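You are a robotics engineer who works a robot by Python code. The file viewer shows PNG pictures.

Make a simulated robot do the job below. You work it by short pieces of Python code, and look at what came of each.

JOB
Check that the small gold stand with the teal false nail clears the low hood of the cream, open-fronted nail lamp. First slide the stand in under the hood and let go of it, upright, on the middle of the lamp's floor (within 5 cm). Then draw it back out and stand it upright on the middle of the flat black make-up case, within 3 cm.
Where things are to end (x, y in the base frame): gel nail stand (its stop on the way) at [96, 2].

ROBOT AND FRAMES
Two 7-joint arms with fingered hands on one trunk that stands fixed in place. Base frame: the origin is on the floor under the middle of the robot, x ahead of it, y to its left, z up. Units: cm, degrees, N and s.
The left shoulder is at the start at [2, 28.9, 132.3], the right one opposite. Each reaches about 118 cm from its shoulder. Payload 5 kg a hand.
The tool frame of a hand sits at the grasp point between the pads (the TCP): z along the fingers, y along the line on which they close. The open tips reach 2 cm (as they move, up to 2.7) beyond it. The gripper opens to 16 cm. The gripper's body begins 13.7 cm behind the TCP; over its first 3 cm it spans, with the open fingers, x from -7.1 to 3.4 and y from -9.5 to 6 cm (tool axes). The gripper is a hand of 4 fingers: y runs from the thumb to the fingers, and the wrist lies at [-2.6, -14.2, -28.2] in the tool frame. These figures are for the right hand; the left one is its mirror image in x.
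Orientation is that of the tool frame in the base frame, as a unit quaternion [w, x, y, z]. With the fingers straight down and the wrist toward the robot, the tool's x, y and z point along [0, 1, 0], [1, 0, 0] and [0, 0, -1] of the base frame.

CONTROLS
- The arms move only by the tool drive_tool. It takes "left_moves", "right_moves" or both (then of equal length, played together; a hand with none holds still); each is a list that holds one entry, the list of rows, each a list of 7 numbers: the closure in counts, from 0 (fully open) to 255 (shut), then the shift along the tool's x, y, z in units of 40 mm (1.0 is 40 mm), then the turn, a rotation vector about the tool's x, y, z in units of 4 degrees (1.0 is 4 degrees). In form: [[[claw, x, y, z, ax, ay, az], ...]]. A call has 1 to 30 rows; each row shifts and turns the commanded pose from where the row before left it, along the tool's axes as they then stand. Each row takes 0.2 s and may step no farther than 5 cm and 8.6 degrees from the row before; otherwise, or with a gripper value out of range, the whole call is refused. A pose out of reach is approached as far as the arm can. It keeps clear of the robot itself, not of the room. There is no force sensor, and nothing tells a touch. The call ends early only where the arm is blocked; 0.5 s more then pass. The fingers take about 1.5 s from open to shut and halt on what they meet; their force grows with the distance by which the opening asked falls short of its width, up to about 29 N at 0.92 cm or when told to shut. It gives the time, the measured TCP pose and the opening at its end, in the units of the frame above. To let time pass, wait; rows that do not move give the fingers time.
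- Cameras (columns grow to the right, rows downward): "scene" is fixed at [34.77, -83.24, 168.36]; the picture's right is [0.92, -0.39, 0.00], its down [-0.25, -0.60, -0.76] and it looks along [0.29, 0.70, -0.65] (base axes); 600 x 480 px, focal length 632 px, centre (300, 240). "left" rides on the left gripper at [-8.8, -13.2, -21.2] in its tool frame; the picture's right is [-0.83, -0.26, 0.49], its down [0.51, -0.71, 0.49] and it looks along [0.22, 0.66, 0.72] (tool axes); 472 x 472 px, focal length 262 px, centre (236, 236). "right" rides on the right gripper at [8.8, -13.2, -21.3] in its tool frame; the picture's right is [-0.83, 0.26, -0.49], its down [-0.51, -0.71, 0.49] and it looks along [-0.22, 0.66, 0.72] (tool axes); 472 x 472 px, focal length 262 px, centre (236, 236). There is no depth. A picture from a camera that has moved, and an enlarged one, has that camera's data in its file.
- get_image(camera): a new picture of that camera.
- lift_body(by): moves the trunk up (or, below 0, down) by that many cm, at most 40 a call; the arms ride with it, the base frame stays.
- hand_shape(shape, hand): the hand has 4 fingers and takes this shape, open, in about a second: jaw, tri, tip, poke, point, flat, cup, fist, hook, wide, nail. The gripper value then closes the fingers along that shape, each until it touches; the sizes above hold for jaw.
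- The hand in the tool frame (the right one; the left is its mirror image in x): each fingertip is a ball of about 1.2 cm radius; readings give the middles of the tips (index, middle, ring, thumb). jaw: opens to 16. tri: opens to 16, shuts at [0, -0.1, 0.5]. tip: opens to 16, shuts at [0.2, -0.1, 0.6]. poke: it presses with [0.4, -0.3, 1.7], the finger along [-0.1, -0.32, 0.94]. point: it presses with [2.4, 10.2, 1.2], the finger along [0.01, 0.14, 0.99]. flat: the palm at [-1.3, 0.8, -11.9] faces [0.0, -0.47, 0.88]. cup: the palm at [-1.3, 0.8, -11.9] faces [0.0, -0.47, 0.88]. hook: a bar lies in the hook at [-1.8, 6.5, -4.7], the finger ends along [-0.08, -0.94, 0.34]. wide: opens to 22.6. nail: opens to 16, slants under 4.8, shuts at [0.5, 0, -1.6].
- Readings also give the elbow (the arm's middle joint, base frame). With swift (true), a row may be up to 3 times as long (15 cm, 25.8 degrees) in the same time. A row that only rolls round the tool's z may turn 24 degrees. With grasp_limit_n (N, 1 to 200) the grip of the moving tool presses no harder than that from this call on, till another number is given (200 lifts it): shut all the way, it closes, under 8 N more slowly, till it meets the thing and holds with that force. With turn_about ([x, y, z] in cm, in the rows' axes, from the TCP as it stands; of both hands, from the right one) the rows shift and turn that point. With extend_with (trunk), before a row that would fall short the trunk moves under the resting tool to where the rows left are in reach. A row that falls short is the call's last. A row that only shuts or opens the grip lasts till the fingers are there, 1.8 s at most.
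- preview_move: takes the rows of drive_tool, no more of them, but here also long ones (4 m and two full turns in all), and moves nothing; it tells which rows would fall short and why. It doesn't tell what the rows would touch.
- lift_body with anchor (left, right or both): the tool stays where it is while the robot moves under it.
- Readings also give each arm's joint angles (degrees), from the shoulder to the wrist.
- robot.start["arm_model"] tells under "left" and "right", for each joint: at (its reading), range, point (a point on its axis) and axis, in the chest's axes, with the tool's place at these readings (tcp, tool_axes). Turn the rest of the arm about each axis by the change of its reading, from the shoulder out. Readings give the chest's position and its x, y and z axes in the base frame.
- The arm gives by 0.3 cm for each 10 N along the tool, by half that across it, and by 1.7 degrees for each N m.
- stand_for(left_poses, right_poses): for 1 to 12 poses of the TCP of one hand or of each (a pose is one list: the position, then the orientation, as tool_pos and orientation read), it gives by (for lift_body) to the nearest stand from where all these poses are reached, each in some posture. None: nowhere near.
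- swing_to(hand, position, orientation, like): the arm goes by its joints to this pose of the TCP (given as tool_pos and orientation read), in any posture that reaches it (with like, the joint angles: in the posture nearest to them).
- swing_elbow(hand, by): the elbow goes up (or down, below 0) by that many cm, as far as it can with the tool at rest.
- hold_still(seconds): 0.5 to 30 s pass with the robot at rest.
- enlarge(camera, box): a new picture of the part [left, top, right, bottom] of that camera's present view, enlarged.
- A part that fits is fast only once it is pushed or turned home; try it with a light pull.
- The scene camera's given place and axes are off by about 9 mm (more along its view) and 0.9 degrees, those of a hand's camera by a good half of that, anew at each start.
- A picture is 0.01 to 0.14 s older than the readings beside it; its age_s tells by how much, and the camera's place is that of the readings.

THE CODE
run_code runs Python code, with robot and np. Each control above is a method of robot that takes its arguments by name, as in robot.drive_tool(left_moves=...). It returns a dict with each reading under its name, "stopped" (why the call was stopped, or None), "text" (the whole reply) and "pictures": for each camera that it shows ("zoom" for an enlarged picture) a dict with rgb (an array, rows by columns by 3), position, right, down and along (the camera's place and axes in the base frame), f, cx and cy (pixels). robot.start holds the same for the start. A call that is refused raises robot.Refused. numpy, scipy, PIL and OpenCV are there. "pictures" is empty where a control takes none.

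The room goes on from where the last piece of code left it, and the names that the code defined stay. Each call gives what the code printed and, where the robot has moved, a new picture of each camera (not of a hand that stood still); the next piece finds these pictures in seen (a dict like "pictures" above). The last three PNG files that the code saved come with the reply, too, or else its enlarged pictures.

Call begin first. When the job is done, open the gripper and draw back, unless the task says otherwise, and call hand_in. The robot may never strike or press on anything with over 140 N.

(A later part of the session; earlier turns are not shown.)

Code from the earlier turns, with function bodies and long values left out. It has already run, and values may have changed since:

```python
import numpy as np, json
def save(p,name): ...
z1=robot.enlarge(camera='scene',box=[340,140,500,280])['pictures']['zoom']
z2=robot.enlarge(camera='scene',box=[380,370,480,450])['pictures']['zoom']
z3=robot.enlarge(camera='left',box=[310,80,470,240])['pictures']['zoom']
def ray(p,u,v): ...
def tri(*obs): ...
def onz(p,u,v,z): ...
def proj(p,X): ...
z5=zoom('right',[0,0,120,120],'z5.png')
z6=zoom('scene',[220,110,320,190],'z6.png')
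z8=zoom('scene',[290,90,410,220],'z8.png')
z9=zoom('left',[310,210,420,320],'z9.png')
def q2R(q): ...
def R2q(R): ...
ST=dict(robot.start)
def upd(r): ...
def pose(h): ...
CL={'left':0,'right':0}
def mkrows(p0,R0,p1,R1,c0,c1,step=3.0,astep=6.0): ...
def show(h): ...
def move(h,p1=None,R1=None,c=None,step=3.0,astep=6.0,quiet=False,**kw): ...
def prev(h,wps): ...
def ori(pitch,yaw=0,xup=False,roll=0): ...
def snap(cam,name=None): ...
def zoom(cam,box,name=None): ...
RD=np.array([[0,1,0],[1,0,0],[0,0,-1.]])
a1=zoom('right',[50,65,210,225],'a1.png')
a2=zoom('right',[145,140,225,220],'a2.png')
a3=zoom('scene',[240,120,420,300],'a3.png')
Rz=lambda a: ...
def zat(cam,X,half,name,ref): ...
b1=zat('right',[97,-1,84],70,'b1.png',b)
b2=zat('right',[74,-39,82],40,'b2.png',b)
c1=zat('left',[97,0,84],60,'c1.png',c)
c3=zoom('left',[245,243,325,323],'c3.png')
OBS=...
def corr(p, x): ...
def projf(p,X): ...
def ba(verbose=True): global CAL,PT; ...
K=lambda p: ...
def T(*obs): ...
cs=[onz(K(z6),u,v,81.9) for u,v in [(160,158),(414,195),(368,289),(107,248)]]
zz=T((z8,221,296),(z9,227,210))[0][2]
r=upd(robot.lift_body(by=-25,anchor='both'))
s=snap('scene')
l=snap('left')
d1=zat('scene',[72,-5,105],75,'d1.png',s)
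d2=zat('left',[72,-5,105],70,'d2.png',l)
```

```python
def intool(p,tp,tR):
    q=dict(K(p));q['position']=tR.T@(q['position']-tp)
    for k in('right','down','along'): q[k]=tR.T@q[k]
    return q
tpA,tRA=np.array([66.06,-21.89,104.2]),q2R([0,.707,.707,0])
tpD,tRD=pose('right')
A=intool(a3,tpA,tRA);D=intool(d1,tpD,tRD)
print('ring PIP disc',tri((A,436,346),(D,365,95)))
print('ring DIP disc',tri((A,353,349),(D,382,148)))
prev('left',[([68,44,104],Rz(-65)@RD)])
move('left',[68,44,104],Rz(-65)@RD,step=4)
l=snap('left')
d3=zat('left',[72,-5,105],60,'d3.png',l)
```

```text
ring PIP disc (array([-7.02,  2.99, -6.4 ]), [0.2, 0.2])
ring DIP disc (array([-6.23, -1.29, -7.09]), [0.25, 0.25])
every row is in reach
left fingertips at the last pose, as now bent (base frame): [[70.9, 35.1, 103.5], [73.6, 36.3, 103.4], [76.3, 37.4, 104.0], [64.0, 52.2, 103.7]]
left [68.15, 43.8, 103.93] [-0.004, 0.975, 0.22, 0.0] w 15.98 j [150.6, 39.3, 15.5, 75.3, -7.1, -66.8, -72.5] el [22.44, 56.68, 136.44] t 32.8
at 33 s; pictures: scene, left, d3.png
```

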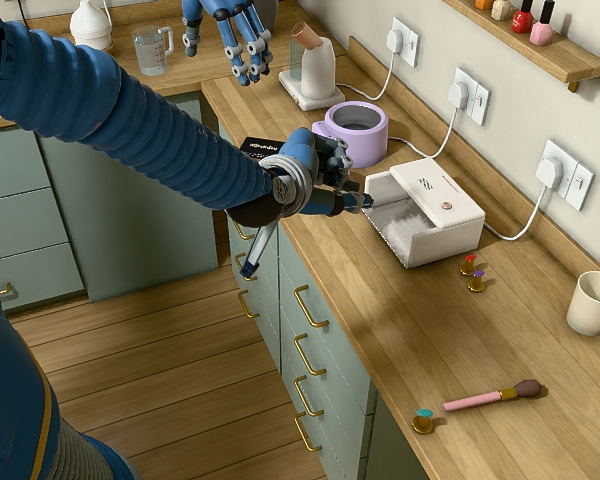

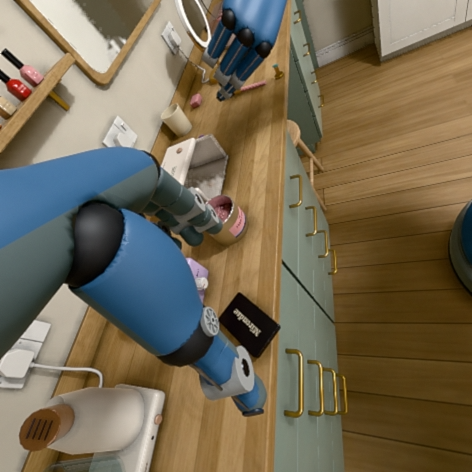

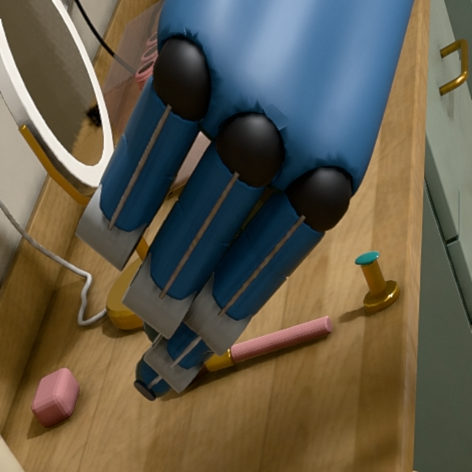

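```python
L=intool(d3,tpD,tRD)
def ony(p,u,v,y):
    o,d=ray(p,u,v);return (o+d*(y-o[1])/d[1]).round(2)
print('cam in tool',L['position'])
for n,u,v,y in [('ringPIP top',78,234,2.5),('ringPIP bot',122,270,2.5),('midPIP top',123,300,3.3),('midPIP bot',168,338,3.3),('idxPIP top',187,322,5),('idxPIP bot',222,355,5),('idxDIP top',143,357,3.8),('idxDIP bot',180,392,3.8),('idx tip',143,393,2.2),('idx MCP',322,198,5),('idx MCP bot',348,212,4),('ring MCP',181,78,4)]:
    print(n,ony(L,u,v,y))
print('tip proj',proj(L,[0.21,2.26,0.68]),proj(L,[0,-2.3,.48]))
out={'ringPIP':(-7.0,-4.7),'midPIP':(-3.8,-3.0),'idxDIP':(-1.5,-0.5),'idxMCPbot':(3.9,-11),'body':(3.9,-14),'cam':(10.5,-21.3)}
for pitch in (15,20,25,30,35,40):
    R=ori(pitch);print(pitch,{k:tuple((R@[x,0,z])[[0,2]].round(1)) for k,(x,z) in out.items()})
```

```text
cam in tool [ -9.22635146  57.11967576 -33.32262146]
ringPIP top [-6.6   2.5  -3.84]
ringPIP bot [-3.99  2.5  -3.58]
midPIP top [-3.36  3.3  -2.74]
midPIP bot [-0.49  3.3  -2.37]
idxPIP top [-0.36  5.   -4.61]
idxPIP bot [ 1.98  5.   -4.2 ]
idxDIP top [-1.19  3.8  -1.  ]
idxDIP bot [ 1.41  3.8  -0.45]
idx tip [0.03 2.2  1.81]
idx MCP [  1.93   5.   -12.9 ]
idx MCP bot [  3.48   4.   -12.72]
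ring MCP [ -5.55   4.   -12.82]
tip proj [155.1 379.6] [164.8 328.6]
15 {'ringPIP': (np.float64(-2.7), np.float64(8.0)), 'midPIP': (np.float64(-1.9), np.float64(4.4)), 'idxDIP': (np.float64(-0.1), np.float64(1.6)), 'idxMCPbot': (np.float64(-11.6), np.float64(-0.9)), 'body': (np.float64(-14.5), np.float64(-0.1)), 'cam': (np.float64(-23.3), np.float64(-4.6))}
20 {'ringPIP': (np.float64(-2.0), np.float64(8.2)), 'midPIP': (np.float64(-1.5), np.float64(4.6)), 'idxDIP': (np.float64(0.0), np.float64(1.6)), 'idxMCPbot': (np.float64(-11.7), np.float64(0.1)), 'body': (np.float64(-14.5), np.float64(1.1)), 'cam': (np.float64(-23.6), np.float64(-2.6))}
25 {'ringPIP': (np.float64(-1.3), np.float64(8.3)), 'midPIP': (np.float64(-1.1), np.float64(4.7)), 'idxDIP': (np.float64(0.2), np.float64(1.6)), 'idxMCPbot': (np.float64(-11.6), np.float64(1.1)), 'body': (np.float64(-14.3), np.float64(2.4)), 'cam': (np.float64(-23.7), np.float64(-0.5))}
30 {'ringPIP': (np.float64(-0.6), np.float64(8.4)), 'midPIP': (np.float64(-0.7), np.float64(4.8)), 'idxDIP': (np.float64(0.3), np.float64(1.5)), 'idxMCPbot': (np.float64(-11.5), np.float64(2.1)), 'body': (np.float64(-14.1), np.float64(3.6)), 'cam': (np.float64(-23.7), np.float64(1.6))}
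35 {'ringPIP': (np.float64(0.2), np.float64(8.4)), 'midPIP': (np.float64(-0.3), np.float64(4.8)), 'idxDIP': (np.float64(0.5), np.float64(1.5)), 'idxMCPbot': (np.float64(-11.2), np.float64(3.1)), 'body': (np.float64(-13.7), np.float64(4.8)), 'cam': (np.float64(-23.5), np.float64(3.6))}
40 {'ringPIP': (np.float64(0.9), np.float64(8.4)), 'midPIP': (np.float64(0.1), np.float64(4.8)), 'idxDIP': (np.float64(0.6), np.float64(1.5)), 'idxMCPbot': (np.float64(-10.9), np.float64(4.1)), 'body': (np.float64(-13.2), np.float64(6.0)), 'cam': (np.float64(-23.1), np.float64(5.6))}
at 33 s; pictures: none, as the robot has not moved
```

```python
def onx(p,u,v,x):
    o,d=ray(p,u,v);X=o+d*(x-o[0])/d[0];return X.round(2),round(float((X-o)@p['along']/p['f']),4)
for n,u,v,x in [('tip',445,281,0),('IP',405,286,0),('IP disc',408,260,-1.3),('MCP ball',345,288,0),('mid',290,283,0),('base',245,280,0)]:
    print(n,onx(D,u,v,x))
s=snap('scene')
cp=tpD+tRD@[8.8,-13.2,-21.3]
e1=zat('scene',cp,50,'e1.png',s)
print(proj(K(e1),cp), 'cm/px',(cp-K(e1)['position'])@K(e1)['along']/e1['f'])
for ax in np.eye(3): print(ax,proj(K(e1),cp+tRD@ax)-proj(K(e1),cp))
e2=zoom('right',[190,240,290,340],'e2.png')
e3=zoom('right',[70,210,240,380],'e3.png')
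```

```text
tip (array([ 0.  , -1.85,  0.92]), 0.0543)
IP (array([ 0.  , -3.58, -3.03]), 0.0526)
IP disc (array([-1.3 , -3.15, -3.44]), 0.0524)
MCP ball (array([ 0.  , -5.4 , -8.17]), 0.0505)
mid (array([  0.  ,  -6.26, -12.18]), 0.0491)
base (array([  0.  ,  -7.03, -15.35]), 0.0479)
[314.9 200.8] cm/px 0.03065154054485885
[1. 0. 0.] [-14.2  24.5]
[0. 1. 0.] [-11.1 -20.9]
[0. 0. 1.] [27.   4.1]
at 33 s; pictures: e1.png, e2.png, e3.png
```

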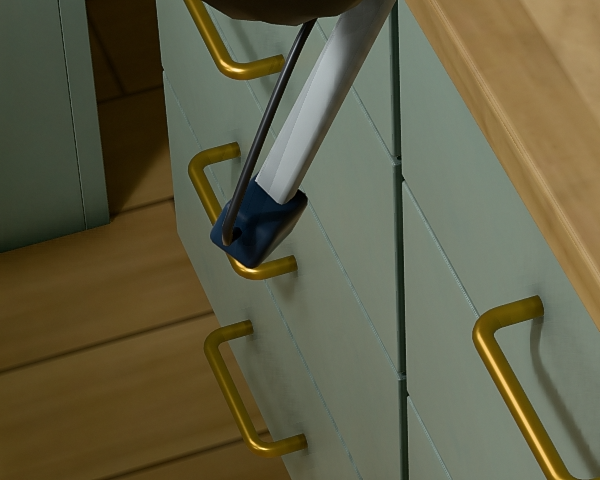

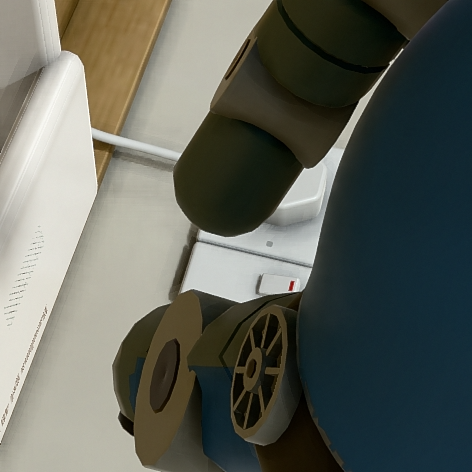

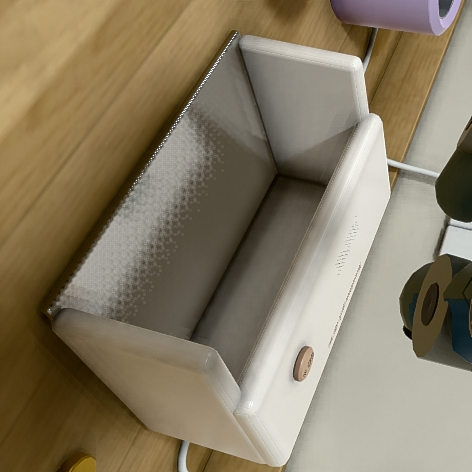

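```python
RG=ori(20,0,roll=-5)
print(RG.round(3),'cam',RG@[8.8,-13.2,-21.3])
prev('right',[([64,-39.8,92],RG),([66,-39.8,83.2],RG),([72.9,-39.8,83.2],RG),([72.9,-39.8,90],RG),([80,2.2,90],RG),([84,2.2,84],RG),([96,2.2,83.4],RG),([74,2.2,90],RG),([70,2.2,100],RG),([72,41.5,100],RG),([76,41.5,84.7],RG)])
print(robot.stand_for(right_poses=[[72.9,-39.8,83.2]+R2q(RG),[96,2.2,83.4]+R2q(RG),[76,41.5,84.7]+R2q(RG)])['text'])
print(ST['trunk travel left (down, up)'])
```

```text
[[-0.341 -0.03   0.94 ]
 [-0.087  0.996  0.   ]
 [-0.936 -0.082 -0.342]] cam [-22.62029791 -13.91674055   0.12827598]
every row is in reach
right fingertips at the last pose, as now bent (base frame): [[76.6, 43.6, 84.1], [69.6, 41.0, 88.7], [69.5, 40.8, 92.0], [76.6, 39.2, 84.7]]
by: 0.0
[-7.5, 61.5]
at 33 s; pictures: scene
```

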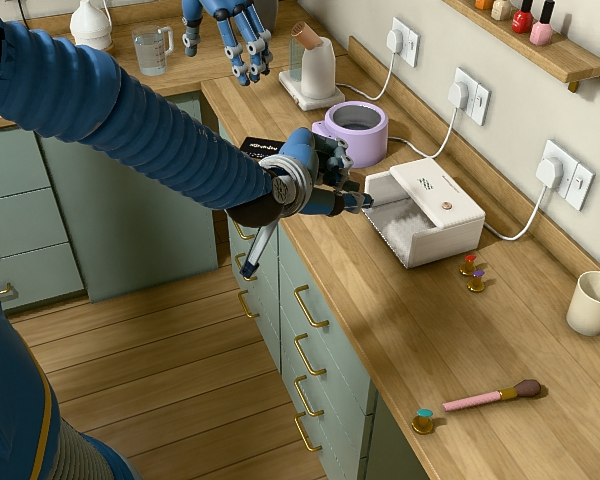

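```python
move('right',[64,-39.8,94],RG,c=175,step=4)
move('right',[65,-39.8,85],RG,step=3)
print(ST['right_fingertips'])
r=snap('right');l=snap('left');s=snap('scene')
f1=zat('right',[71,-39.7,83],40,'f1.png',r)
f2=zat('left',[69,-39.7,83],40,'f2.png',l)
f3=zat('scene',[69,-39.7,83],50,'f3.png',s)
for f in(f1,f2,f3):print(proj(K(f),PT['teal']),proj(K(f),PT['tealbase']))
```

```text
right [63.59, -39.85, 93.86] [0.576, -0.036, 0.816, -0.023] w 5.0 j [160.9, 26.7, -26.7, 128.6, -86.4, 55.0, -60.7] el [17.85, -50.2, 143.23] t 35.4
right [65.06, -39.72, 85.09] [0.571, -0.036, 0.819, -0.03] w 5.0 j [148.8, 32.0, -21.8, 125.9, -80.9, 55.5, -71.7] el [24.06, -53.82, 137.19] t 37.3
[[0.07, 3.74, 0.7], [-1.47, -0.62, -7.31], [-4.51, -1.09, -8.72], [0.04, -3.93, 0.39]]
[282.6 330.7] [147.9 270.9]
[125.  253.9] [145.2 307. ]
[444.7 156.1] [431.8 209.9]
at 37 s; pictures: scene, right, f1.png, f2.png, f3.png
```

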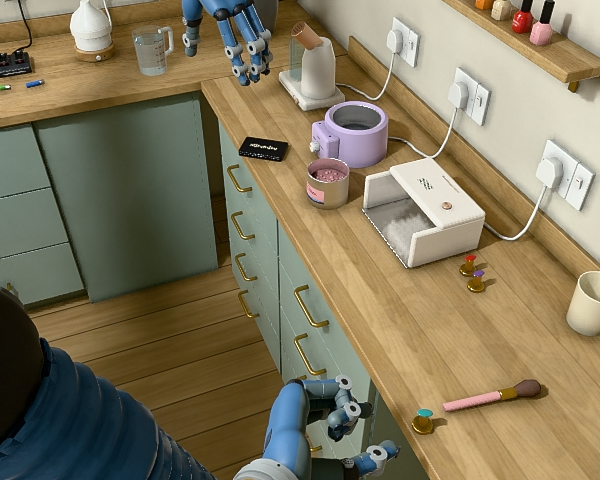

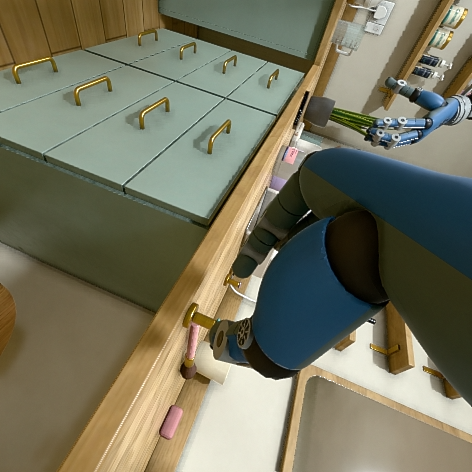

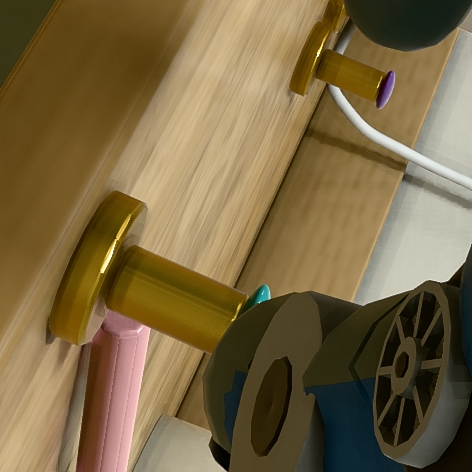

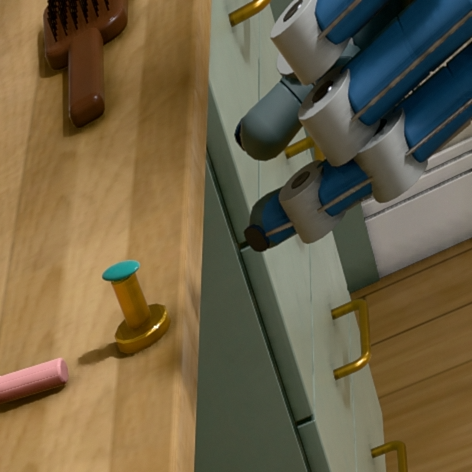

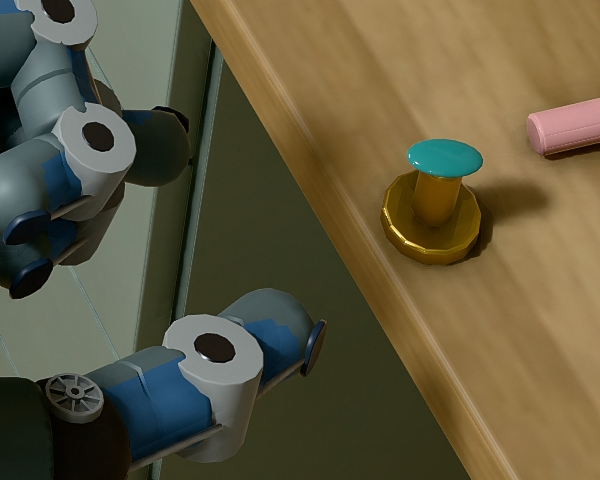

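```python
OBS['tealbase']+=[(f1,117,274),(f2,142,323)]
OBS['teal']+=[(f2,121,270)]
OBS['purple']+=[(f1,386,89),(d2,241,205)]
OBS['button']+=[(e3,306,363),(d2,94,243)]
OBS['floorFL']+=[(e3,238,31)]
OBS['floorFR']+=[(e3,48,312),(d2,270,359)]
OBS['teal']+=[(d3,367,258)]
ba()
print('idx tip in e2',proj(K(e2),tpD+tRD@[0.21,2.26,0.68]),'thumb',proj(K(e2),tpD+tRD@[-0.01,-2.32,0.48]))
tp,tR=pose('right');ft=np.array(ST['right_fingertips'])
for f in (f1,f2,f3): print([proj(K(f),tp+tR@ft[i]) for i in (0,3)])
```

```text
scene [ 0.24  0.06  0.98 -0.85 -0.38 -0.66]
left [ 0.75  0.04 -0.51  0.07  0.34 -0.1 ]
right [ 0.38 -0.3   0.37 -0.22  0.03 -0.17]
button [98.72 -4.03 90.67] sd [0.11 0.09 0.11] [0.02, 0.13, 0.04, 0.03, 0.1, 0.03, 0.32]
disp [98.74  3.97 90.19] sd [0.12 0.09 0.12] [0.05, 0.03, 0.06, 0.07, 0.04]
red [ 99.67 -13.05  84.12] sd [0.2  0.14 0.2 ] [0.01, 0.03, 0.01, 0.03]
purple [ 98.66 -17.24  84.1 ] sd [0.1  0.1  0.12] [0.05, 0.02, 0.04, 0.01, 0.16, 0.04, 0.2]
teal [ 73.89 -39.69  84.05] sd [0.11 0.1  0.15] [0.08, 0.09, 0.05, 0.03, 0.08]
tealbase [ 73.85 -39.7   81.  ] sd [0.1  0.1  0.12] [0.07, 0.11, 0.06, 0.01, 0.1]
brushend [ 78.37 -38.52  81.2 ] sd [0.24 0.13 0.33] [0.06, 0.04, 0.01]
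floorFL [88.96 11.95 80.54] sd [0.11 0.11 0.13] [0.13, 0.07, 0.16, 0.09, 0.07]
floorFR [88.91 -8.03 80.63] sd [0.09 0.09 0.11] [0.06, 0.09, 0.06, 0.12, 0.18, 0.05, 0.17]
case_e [79.09 39.47 81.85] sd [0.17 0.17 0.29] [0.06, 0.03, 0.03]
idx tip in e2 [219.4 182. ] thumb [174.  371.6]
[array([400.9, -13.3]), array([288.3, 381.2])]
[array([266.7, 226.9]), array([263. , 136.1])]
[array([161.7, 141.2]), array([276.5, 331.9])]
at 37 s; pictures: none, as the robot has not moved
```

```python
RG=ori(20,0,roll=-3)
move('right',[69,-39.65,83.0],RG,step=2)
move('right',[73.3,-39.65,82.95],RG,step=1)
def tips(h='right'):
    tp,tR=pose(h);return np.array([tp+tR@f for f in np.array(ST[h+'_fingertips'])]).round(2)
print(tips())
def look3(X,tag,hr=40,hl=40,hs=50):
    r=snap('right');l=snap('left');s=snap('scene')
    return zat('right',X,hr,tag+'1.png',r),zat('left',X,hl,tag+'2.png',l),zat('scene',X,hs,tag+'3.png',s)
g1,g2,g3=look3([73.8,-39.7,83],'g',45,40,50)
```

```text
right [69.0, -39.57, 82.91] [0.573, -0.018, 0.819, -0.013] w 5.0 j [142.3, 33.6, -16.7, 119.7, -79.7, 56.2, -69.5] el [27.04, -54.3, 134.24] t 38.4
right [73.38, -39.83, 83.01] [0.574, -0.022, 0.818, -0.018] w 5.0 j [139.1, 32.5, -13.0, 113.8, -79.7, 54.2, -65.8] el [28.85, -53.58, 133.55] t 40.0
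[[ 73.96 -36.1   82.5 ]
 [ 67.01 -40.34  86.91]
 [ 66.73 -40.63  90.27]
 [ 73.79 -43.76  83.05]]
at 40 s; pictures: scene, right, g1.png, g2.png, g3.png
```

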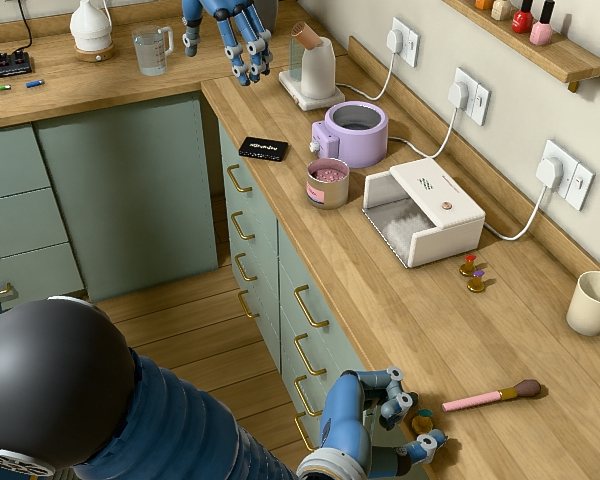

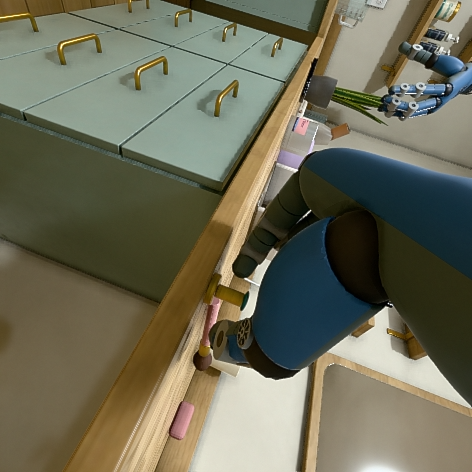

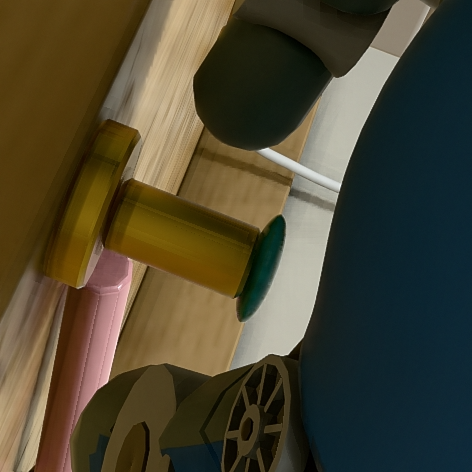

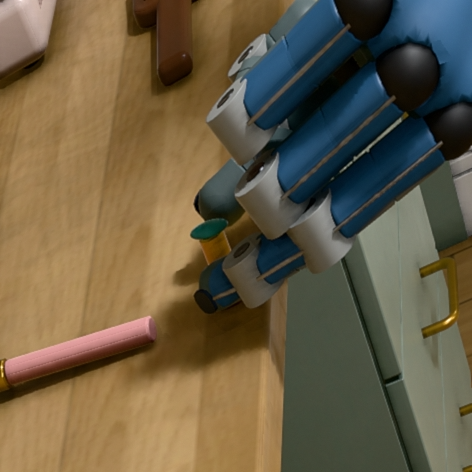

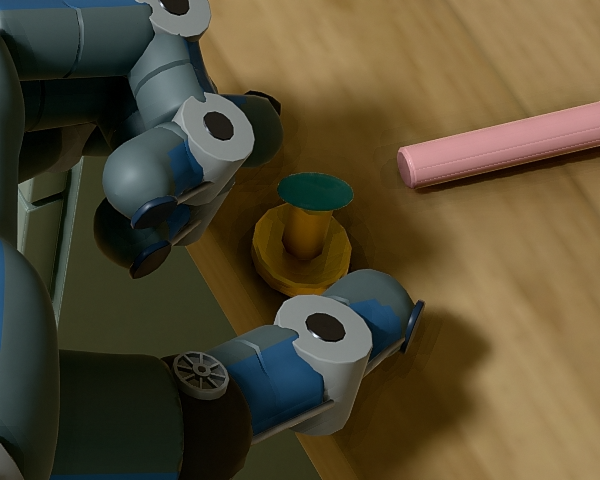

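```python
def grip(h,c,n=1,**kw):
    c0=CL[h]
    rows=[[float(c0+(c-c0)*(i+1)/n),0,0,0,0,0,0] for i in range(n)]
    r=upd(robot.drive_tool(**{h+'_moves':[rows]},**kw));CL[h]=c
    if r['stopped']:print('STOPPED',r['stopped'])
    show(h);return r
move('right',[73.38,-39.62,82.95],RG,c=210,step=1,grasp_limit_n=7)
print(tips())
grip('right',255,n=3,grasp_limit_n=7)
upd(robot.hold_still(seconds=0.6));show('right');print(tips(),ST['right_fingertips'])
h1,h2,h3=look3([73.8,-39.7,83],'h',45,40,50)
```

```text
right [73.37, -39.68, 82.99] [0.573, -0.021, 0.819, -0.011] w 3.48 j [138.9, 32.5, -12.8, 113.4, -80.4, 54.5, -64.8] el [29.04, -53.66, 133.12] t 40.8
[[ 73.82 -36.79  82.46]
 [ 66.93 -40.29  87.09]
 [ 66.75 -40.61  90.26]
 [ 73.83 -42.77  83.04]]
right [73.46, -39.59, 82.89] [0.573, -0.021, 0.819, -0.011] w 1.06 j [139.0, 32.5, -12.9, 113.4, -80.3, 54.5, -64.8] el [28.9, -53.77, 133.42] t 43.2
right [73.46, -39.6, 82.89] [0.573, -0.021, 0.819, -0.011] w 1.06 j [139.0, 32.5, -12.9, 113.4, -80.4, 54.4, -64.8] el [28.9, -53.77, 133.42] t 43.8
[[ 74.02 -38.07  82.29]
 [ 65.34 -40.02  87.49]
 [ 65.39 -40.15  90.66]
 [ 73.9  -41.61  82.83]] [[0.3, 1.54, 0.74], [-1.52, -0.44, -9.21], [-4.5, -0.7, -10.25], [0.0, -2.01, 0.42]]
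at 44 s; pictures: scene, right, h1.png, h2.png, h3.png
```

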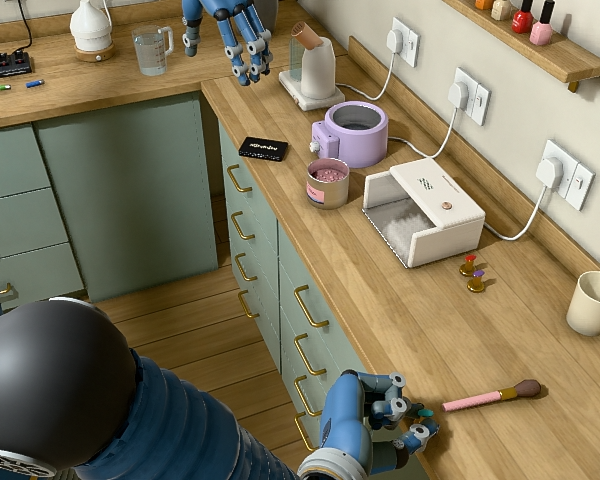

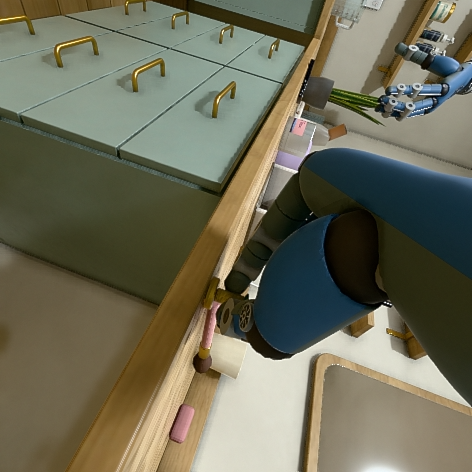

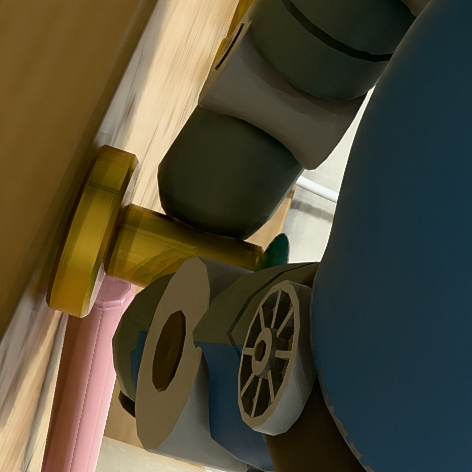

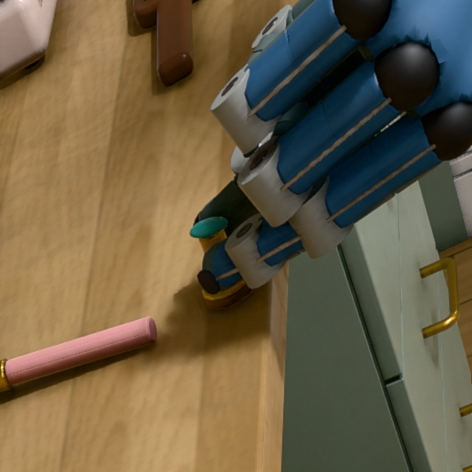

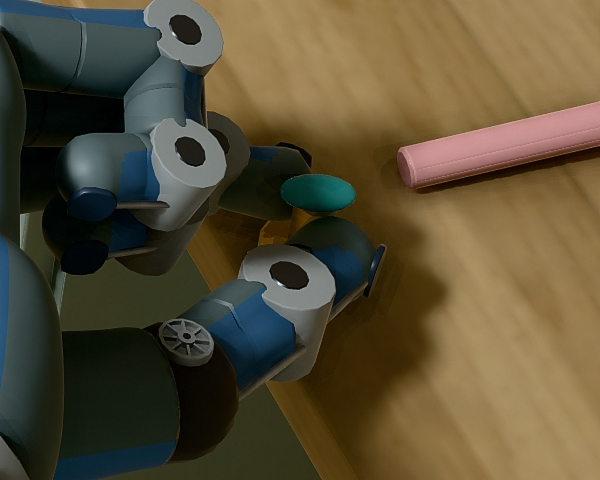

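```python
P_GRASP,R_GRASP=pose('right')
move('right',P_GRASP+[0,0,4],RG,step=0.8)
print(ST['right_fingertips'])
i1,i2,i3=look3([73.8,-39.7,86.5],'i',45,40,50)
```

```text
right [73.41, -39.6, 87.01] [0.573, -0.026, 0.819, -0.017] w 0.96 j [144.2, 30.3, -14.8, 114.9, -81.4, 53.1, -61.4] el [27.41, -52.44, 136.46] t 45.4
[[0.3, 1.54, 0.74], [-1.52, -0.44, -9.21], [-4.5, -0.7, -10.25], [0.0, -2.01, 0.42]]
at 45 s; pictures: scene, right, i1.png, i2.png, i3.png
```

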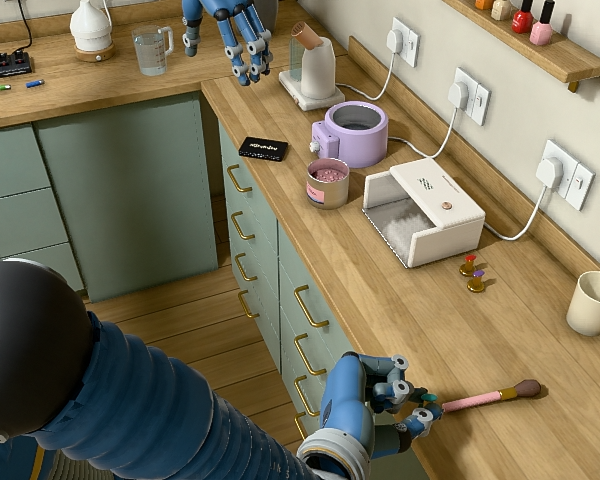

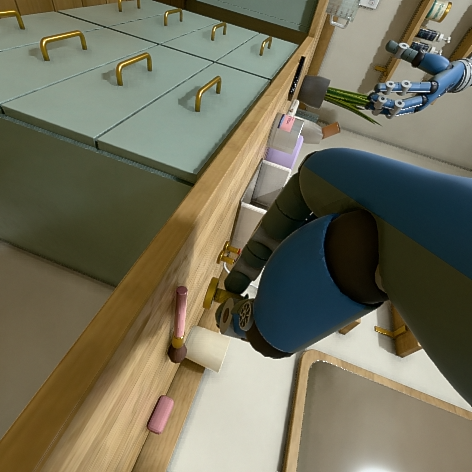

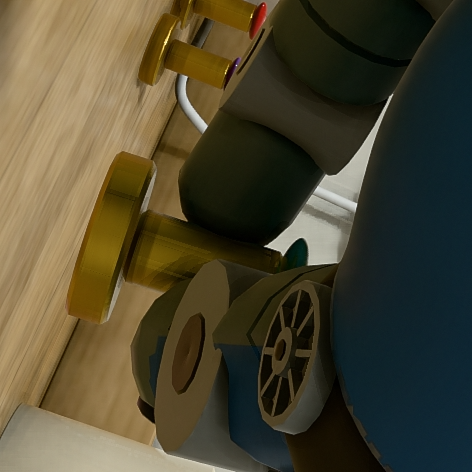

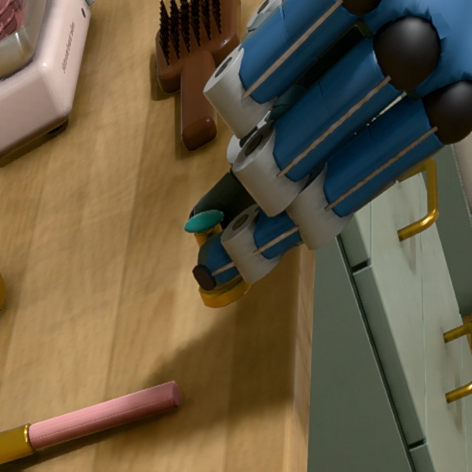

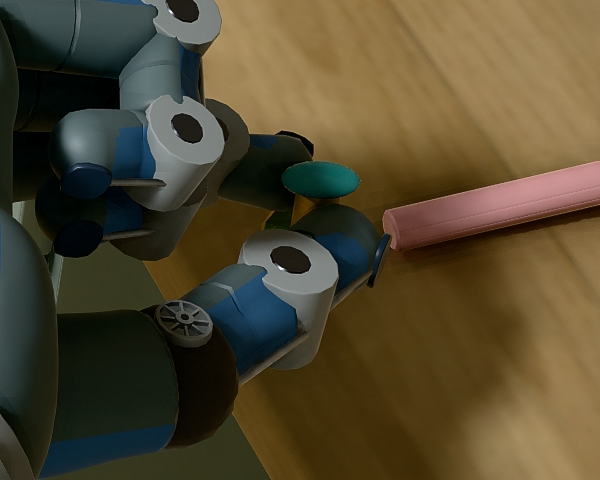

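```python
n=T((i2,204,221),(i3,321,179));b_=T((i1,112,238),(i2,224,289));print(n,b_,n[0]-b_[0],pose('right')[0])
move('right',[76,-20,88],RG,step=2.5)
move('right',[83,2.2,86.5],RG,step=2.5)
print(tips())
j1,j2,j3=look3([88,2,85],'j',80,60,70)
```

```text
(array([ 73.92, -39.69,  88.08]), [0.03, 0.03]) (array([ 74.3 , -39.86,  84.46]), [0.06, 0.06]) [-0.38  0.17  3.62] [ 73.41 -39.6   87.01]
right [76.08, -19.89, 88.16] [0.574, -0.019, 0.818, -0.017] w 0.87 j [140.1, 16.0, 3.3, 121.0, -51.3, 49.9, -75.1] el [32.47, -40.75, 137.95] t 47.5
right [82.88, 2.06, 86.41] [0.571, -0.018, 0.821, -0.013] w 0.0 j [131.8, -5.2, 17.5, 105.2, -27.8, 44.4, -75.8] el [37.2, -23.93, 134.54] t 50.5
[[83.38  2.84 85.83]
 [74.82  1.79 91.05]
 [74.85  1.57 94.22]
 [83.41  0.86 86.26]]
at 50 s; pictures: scene, right, j1.png, j2.png, j3.png
```

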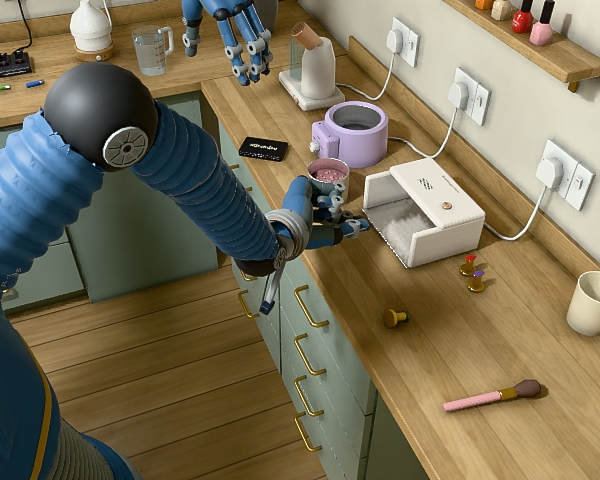

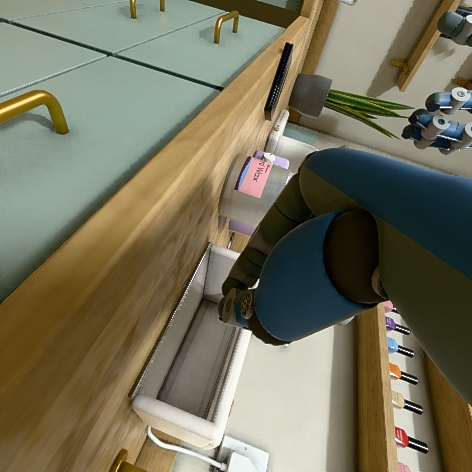

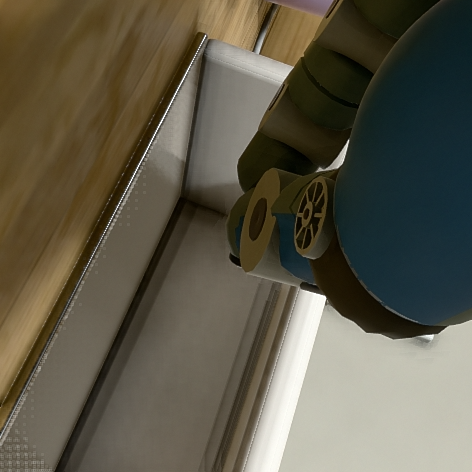

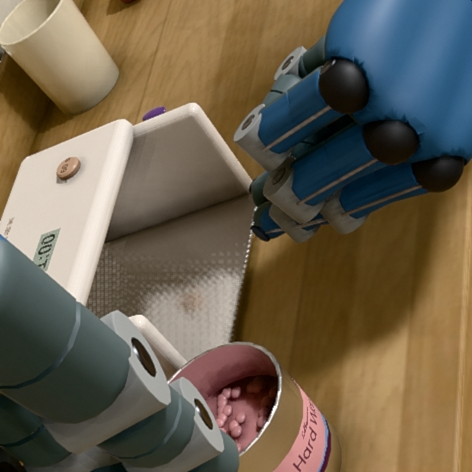

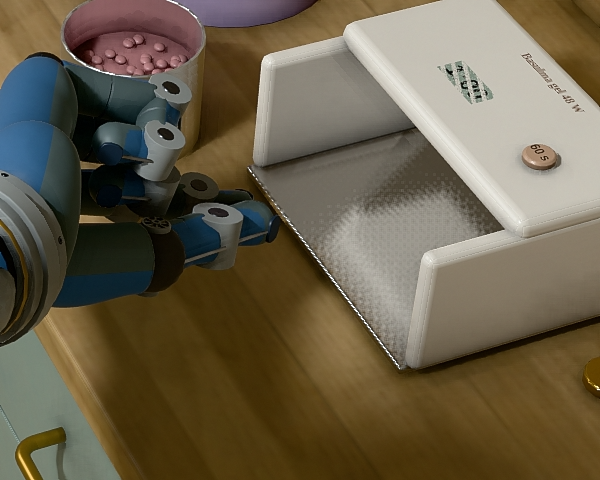

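```python
s=snap('scene');l=snap('left')
X=onz(K(s),396,317,81.5);print(X)
k3=zat('scene',X,50,'k3.png',s)
move('right',[76,-2,96],RG,c=175,step=3)
l=snap('left');r=snap('right')
k2=zat('left',X,40,'k2.png',l)
k1=zat('right',X,40,'k1.png',r)
```

```text
[ 80.34 -19.11  81.5 ]
right [75.98, -1.94, 96.05] [0.573, -0.024, 0.819, -0.014] w 4.93 j [147.0, 0.7, 18.2, 119.2, -29.8, 41.9, -75.2] el [29.3, -28.38, 143.05] t 52.5
at 53 s; pictures: scene, right, k3.png, k2.png, k1.png
```

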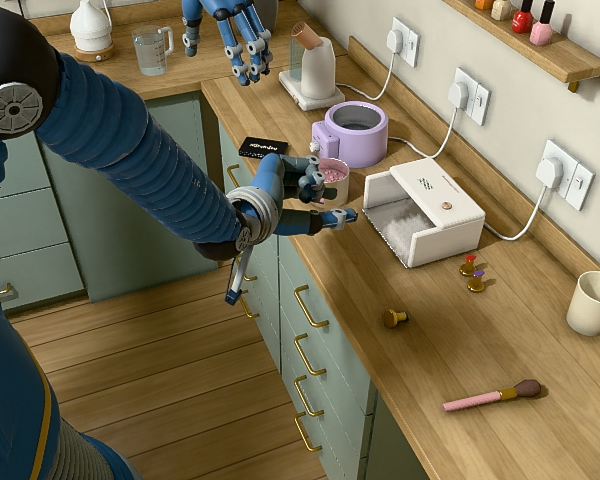

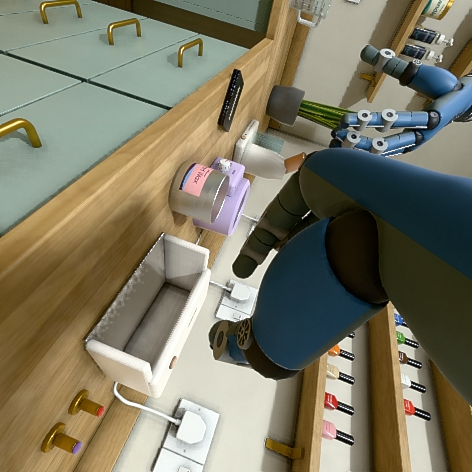

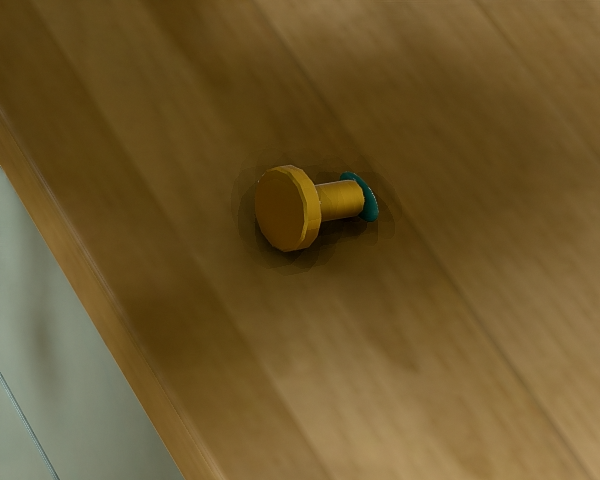

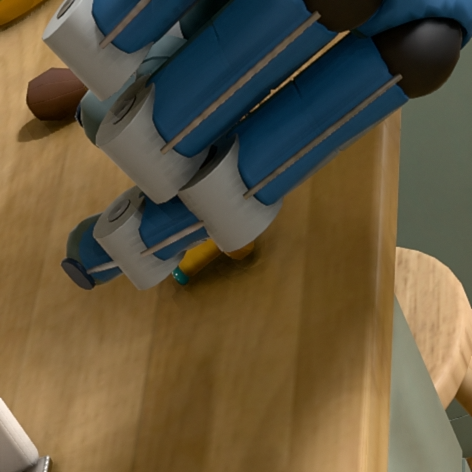

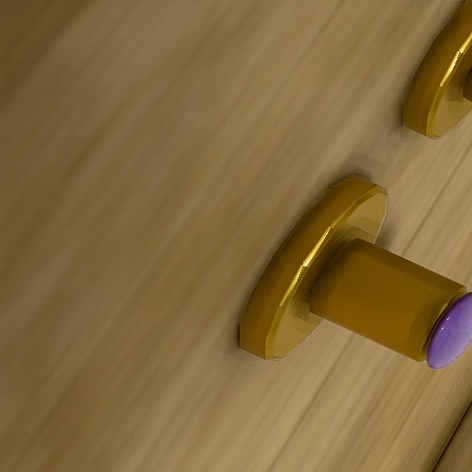

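```python
prev('right',[([76,-19,96],ori(60)),([80,-19,92],ori(90)),([80,-19,90],ori(120)),([80,-19,82],ori(120))])
move('right',[75,-19,95],ori(65),step=3)
m1,m2,m3=look3([80.3,-19.1,81.5],'m',40,40,50)
```

```text
right hand would fall short: row 3, 4 (row 3: the arm is stretched; short by 1.3 cm and 20.0 degrees; no clear posture reaches the last pose from here; with extend_with the robot looks for a place from which the rows are in reach)
right fingertips at the last pose, as now bent (base frame): [[79.7, -15.3, 81.5], [85.1, -19.6, 87.7], [88.3, -20.1, 87.4], [79.9, -22.9, 81.7]]
right [74.93, -18.97, 94.96] [0.219, -0.001, 0.976, 0.0] w 4.94 j [128.4, 42.3, 52.8, 92.9, -40.2, -40.7, -71.6] el [30.82, -57.11, 127.34] t 54.9
at 55 s; pictures: scene, right, m1.png, m2.png, m3.png
```

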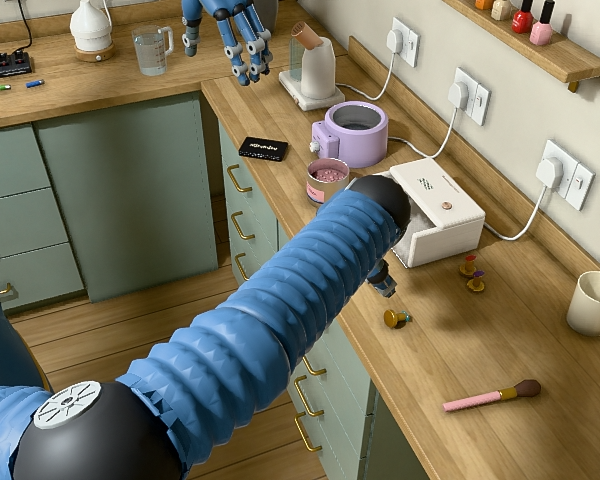

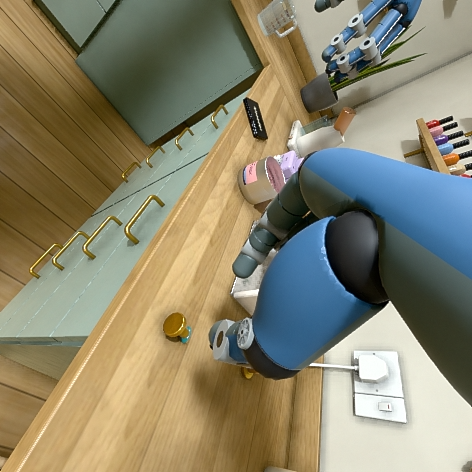

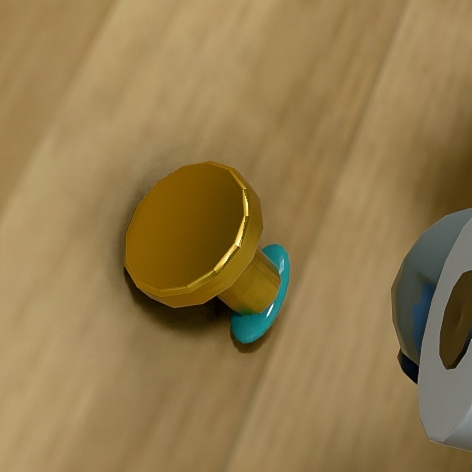

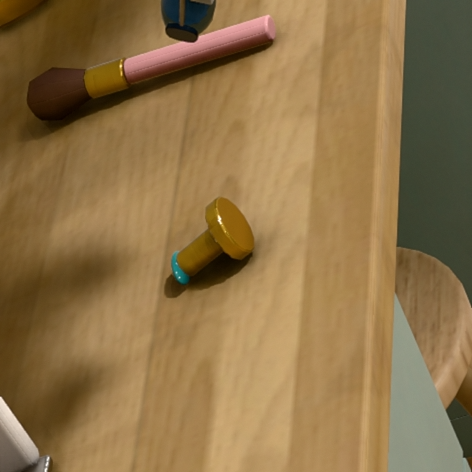

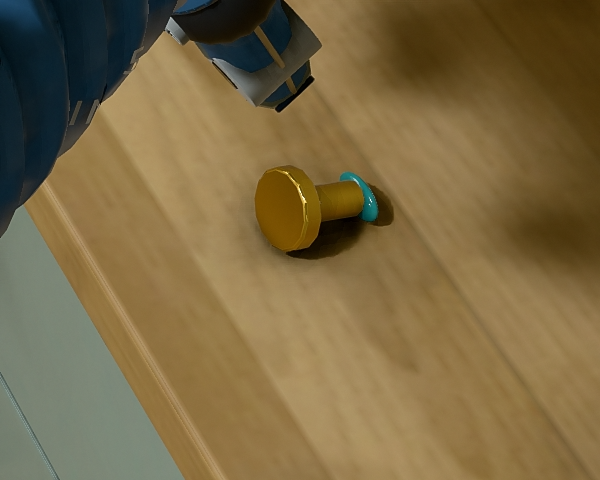

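```python
B=T((m1,186,229),(m2,235,225),(m3,279,210));N=T((m1,260,294),(m2,179,267),(m3,360,197))
print(B,N);ax=N[0]-B[0];print(ax,np.linalg.norm(ax),'yaw',np.degrees(np.arctan2(ax[1],ax[0])),'slope',np.degrees(np.arcsin(ax[2]/np.linalg.norm(ax))))
yw=np.degrees(np.arctan2(ax[1],ax[0]))
for pit in (80,90,100,110,120):
    print(pit,robot.stand_for(right_poses=[[80.5,-19,81.8]+R2q(ori(pit,yw))])['text'])
    prev('right',[([80,-19,88],ori(pit,yw)),([80.5,-19,81.8],ori(pit,yw))])
```

```text
(array([ 78.8 , -19.3 ,  81.96]), [0.1, 0.03, 0.12]) (array([ 82.41, -19.11,  81.  ]), [0.04, 0.07, 0.09])
[ 3.61  0.19 -0.96] 3.740294106083101 yaw 3.0127875041833607 slope -14.872225648902234
80 by: 0.0
every row is in reach
right fingertips at the last pose, as now bent (base frame): [[80.4, -15.4, 81.1], [80.8, -19.7, 89.4], [83.6, -20.0, 91.2], [80.9, -23.0, 81.5]]
90 by: None
every row is in reach
right fingertips at the last pose, as now bent (base frame): [[80.3, -15.4, 81.1], [82.1, -19.6, 89.2], [85.1, -19.9, 90.5], [80.8, -23.0, 81.4]]
100 by: None
right hand would fall short: row 2 (row 2: the arm is stretched; short by 5.1 cm and 1.0 degrees; no clear posture reaches the last pose from here; it does with the tool turned by [1.0, -15.0, 0.0] degrees about the base axes; with extend_with the robot looks for a place from which the rows are in reach)
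right fingertips at the last pose, as now bent (base frame): [[80.2, -15.4, 81.2], [83.4, -19.5, 88.9], [86.6, -19.9, 89.6], [80.7, -23.0, 81.4]]
110 by: None
right hand would fall short: row 1, 2 (row 1: the arm is stretched; short by 1.7 cm and 9.0 degrees; no clear posture reaches the last pose from here; it does with the tool turned by [2.0, -30.0, 0.0] degrees about the base axes; with extend_with the robot looks for a place from which the rows are in reach)
right fingertips at the last pose, as now bent (base frame): [[80.1, -15.4, 81.2], [84.6, -19.5, 88.3], [87.8, -19.8, 88.5], [80.6, -23.0, 81.5]]
120 by: None
right hand would fall short: row 1, 2 (row 1: the arm is stretched; short by 2.8 cm and 18.0 degrees; no clear posture reaches the last pose from here; with extend_with the robot looks for a place from which the rows are in reach)
right fingertips at the last pose, as now bent (base frame): [[80.0, -15.4, 81.3], [85.6, -19.4, 87.5], [88.9, -19.8, 87.1], [80.6, -23.0, 81.5]]
at 55 s; pictures: scene
```

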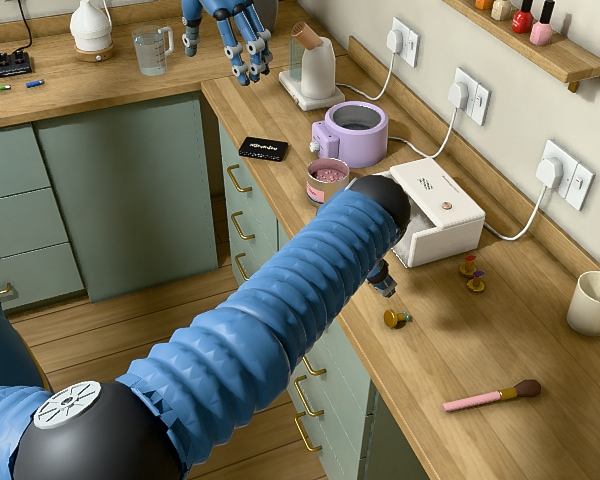

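```python
upd(robot.hand_shape(shape='nail',hand='right'));CL['right']=0
for c in (175,205,234):
    grip('right',c);upd(robot.hold_still(seconds=0.5));print(c,ST['right_width'],ST['right_fingertips'])
tp,tR=pose('right')
n1,n2,n3=look3(tp+tR@[0,0,-2],'n',50,40,50)
```

```text
right [75.06, -18.99, 95.08] [0.219, -0.001, 0.976, 0.001] w 5.13 j [128.4, 42.3, 52.8, 92.9, -40.1, -40.6, -71.6] el [30.82, -57.11, 127.34] t 58.4
175 5.0 [[0.34, 3.8, -1.33], [-1.67, -0.62, -7.36], [-4.49, -1.13, -8.62], [0.3, -3.86, -1.5]]
right [75.06, -19.0, 95.08] [0.219, -0.001, 0.976, 0.001] w 3.1 j [128.4, 42.3, 52.8, 92.9, -40.1, -40.6, -71.6] el [30.82, -57.11, 127.34] t 60.3
205 3.14 [[0.53, 2.86, -1.51], [-1.53, -0.6, -7.4], [-4.49, -1.13, -8.62], [0.32, -2.91, -1.71]]
right [75.06, -18.99, 95.08] [0.219, -0.001, 0.976, 0.001] w 1.35 j [128.4, 42.3, 52.8, 92.9, -40.1, -40.6, -71.6] el [30.82, -57.11, 127.34] t 62.5
234 1.31 [[0.56, 2.02, -1.48], [-1.61, -0.62, -7.3], [-4.49, -1.13, -8.62], [0.3, -1.99, -1.73]]
at 63 s; pictures: scene, right, n1.png, n2.png, n3.png
```

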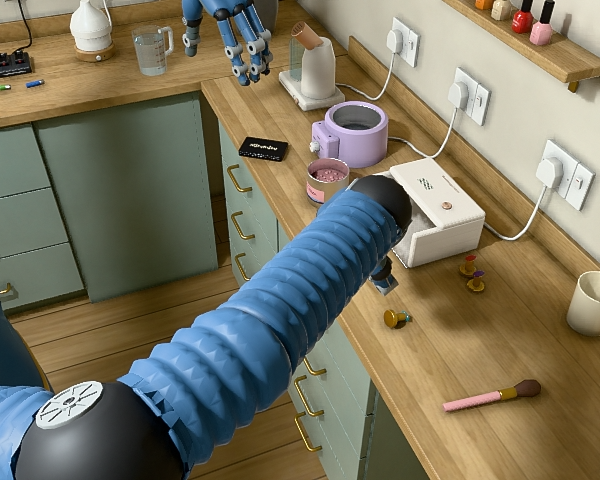

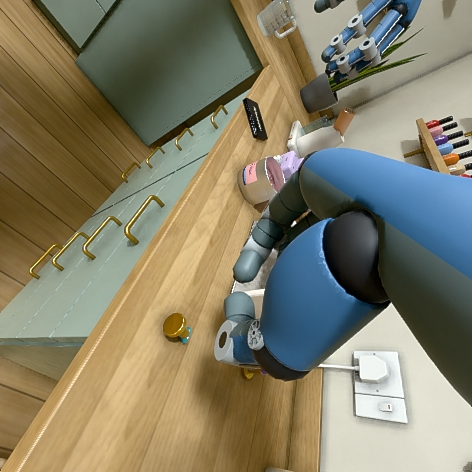

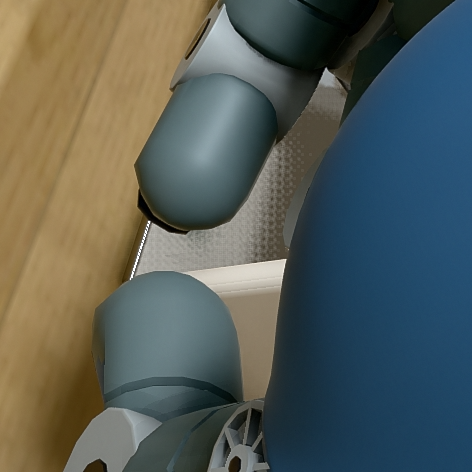

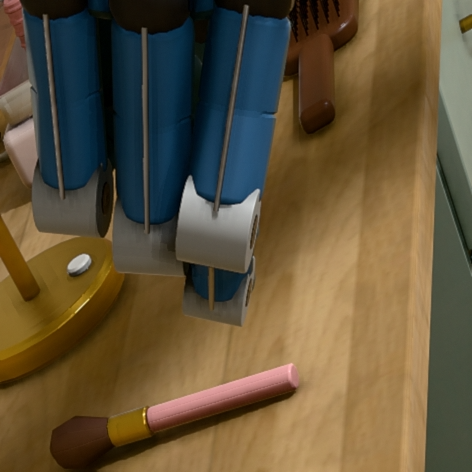

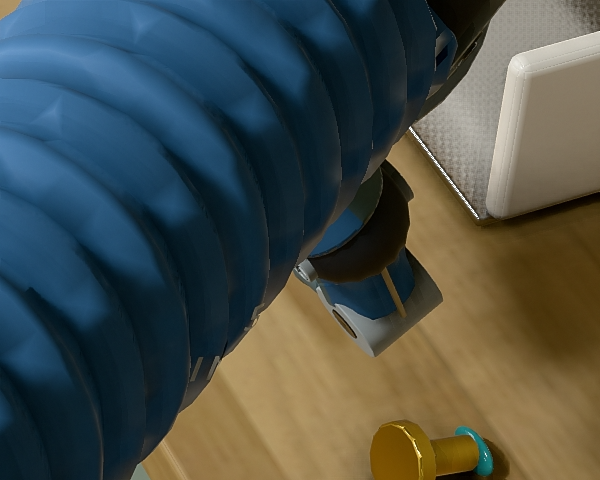

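```python
TN=np.array([0.43,0,-1.6])
G=np.array([81.02,-19.19,81.55])
for pit,yw_ in ((90,3),(90,-3),(88,0),(86,3),(84,3)):
    R=ori(pit,yw_);print(pit,yw_,(G-R@TN).round(2))
    prev('right',[(G-R@TN+[0,0,6],R),(G-R@TN,R),([78.5,-19.3,82.7]-ori(45,yw_)@TN,ori(45,yw_)),([78,-19.3,82.7]-ori(5,yw_)@TN,ori(5,yw_))])
```

```text
90 3 [ 81.45 -19.17  79.95]
every row is in reach
right fingertips at the last pose, as now bent (base frame): [[77.9, -17.4, 82.4], [72.5, -20.2, 85.1], [71.4, -20.8, 88.2], [77.9, -21.4, 82.8]]
90 -3 [ 81.45 -19.21  79.95]
every row is in reach
right fingertips at the last pose, as now bent (base frame): [[78.1, -17.4, 82.4], [72.4, -19.6, 85.1], [71.3, -20.1, 88.2], [77.7, -21.3, 82.8]]
88 0 [ 81.51 -19.19  79.97]
every row is in reach
right fingertips at the last pose, as now bent (base frame): [[78.0, -17.4, 82.4], [72.5, -19.9, 85.1], [71.3, -20.4, 88.2], [77.8, -21.4, 82.8]]
86 3 [ 81.56 -19.16  79.98]
every row is in reach
right fingertips at the last pose, as now bent (base frame): [[77.9, -17.3, 82.4], [72.5, -20.2, 85.1], [71.4, -20.8, 88.2], [77.9, -21.4, 82.8]]
84 3 [ 81.61 -19.16  80.  ]
every row is in reach
right fingertips at the last pose, as now bent (base frame): [[77.9, -17.3, 82.4], [72.5, -20.2, 85.1], [71.4, -20.8, 88.1], [77.9, -21.4, 82.8]]
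at 63 s; pictures: scene
```

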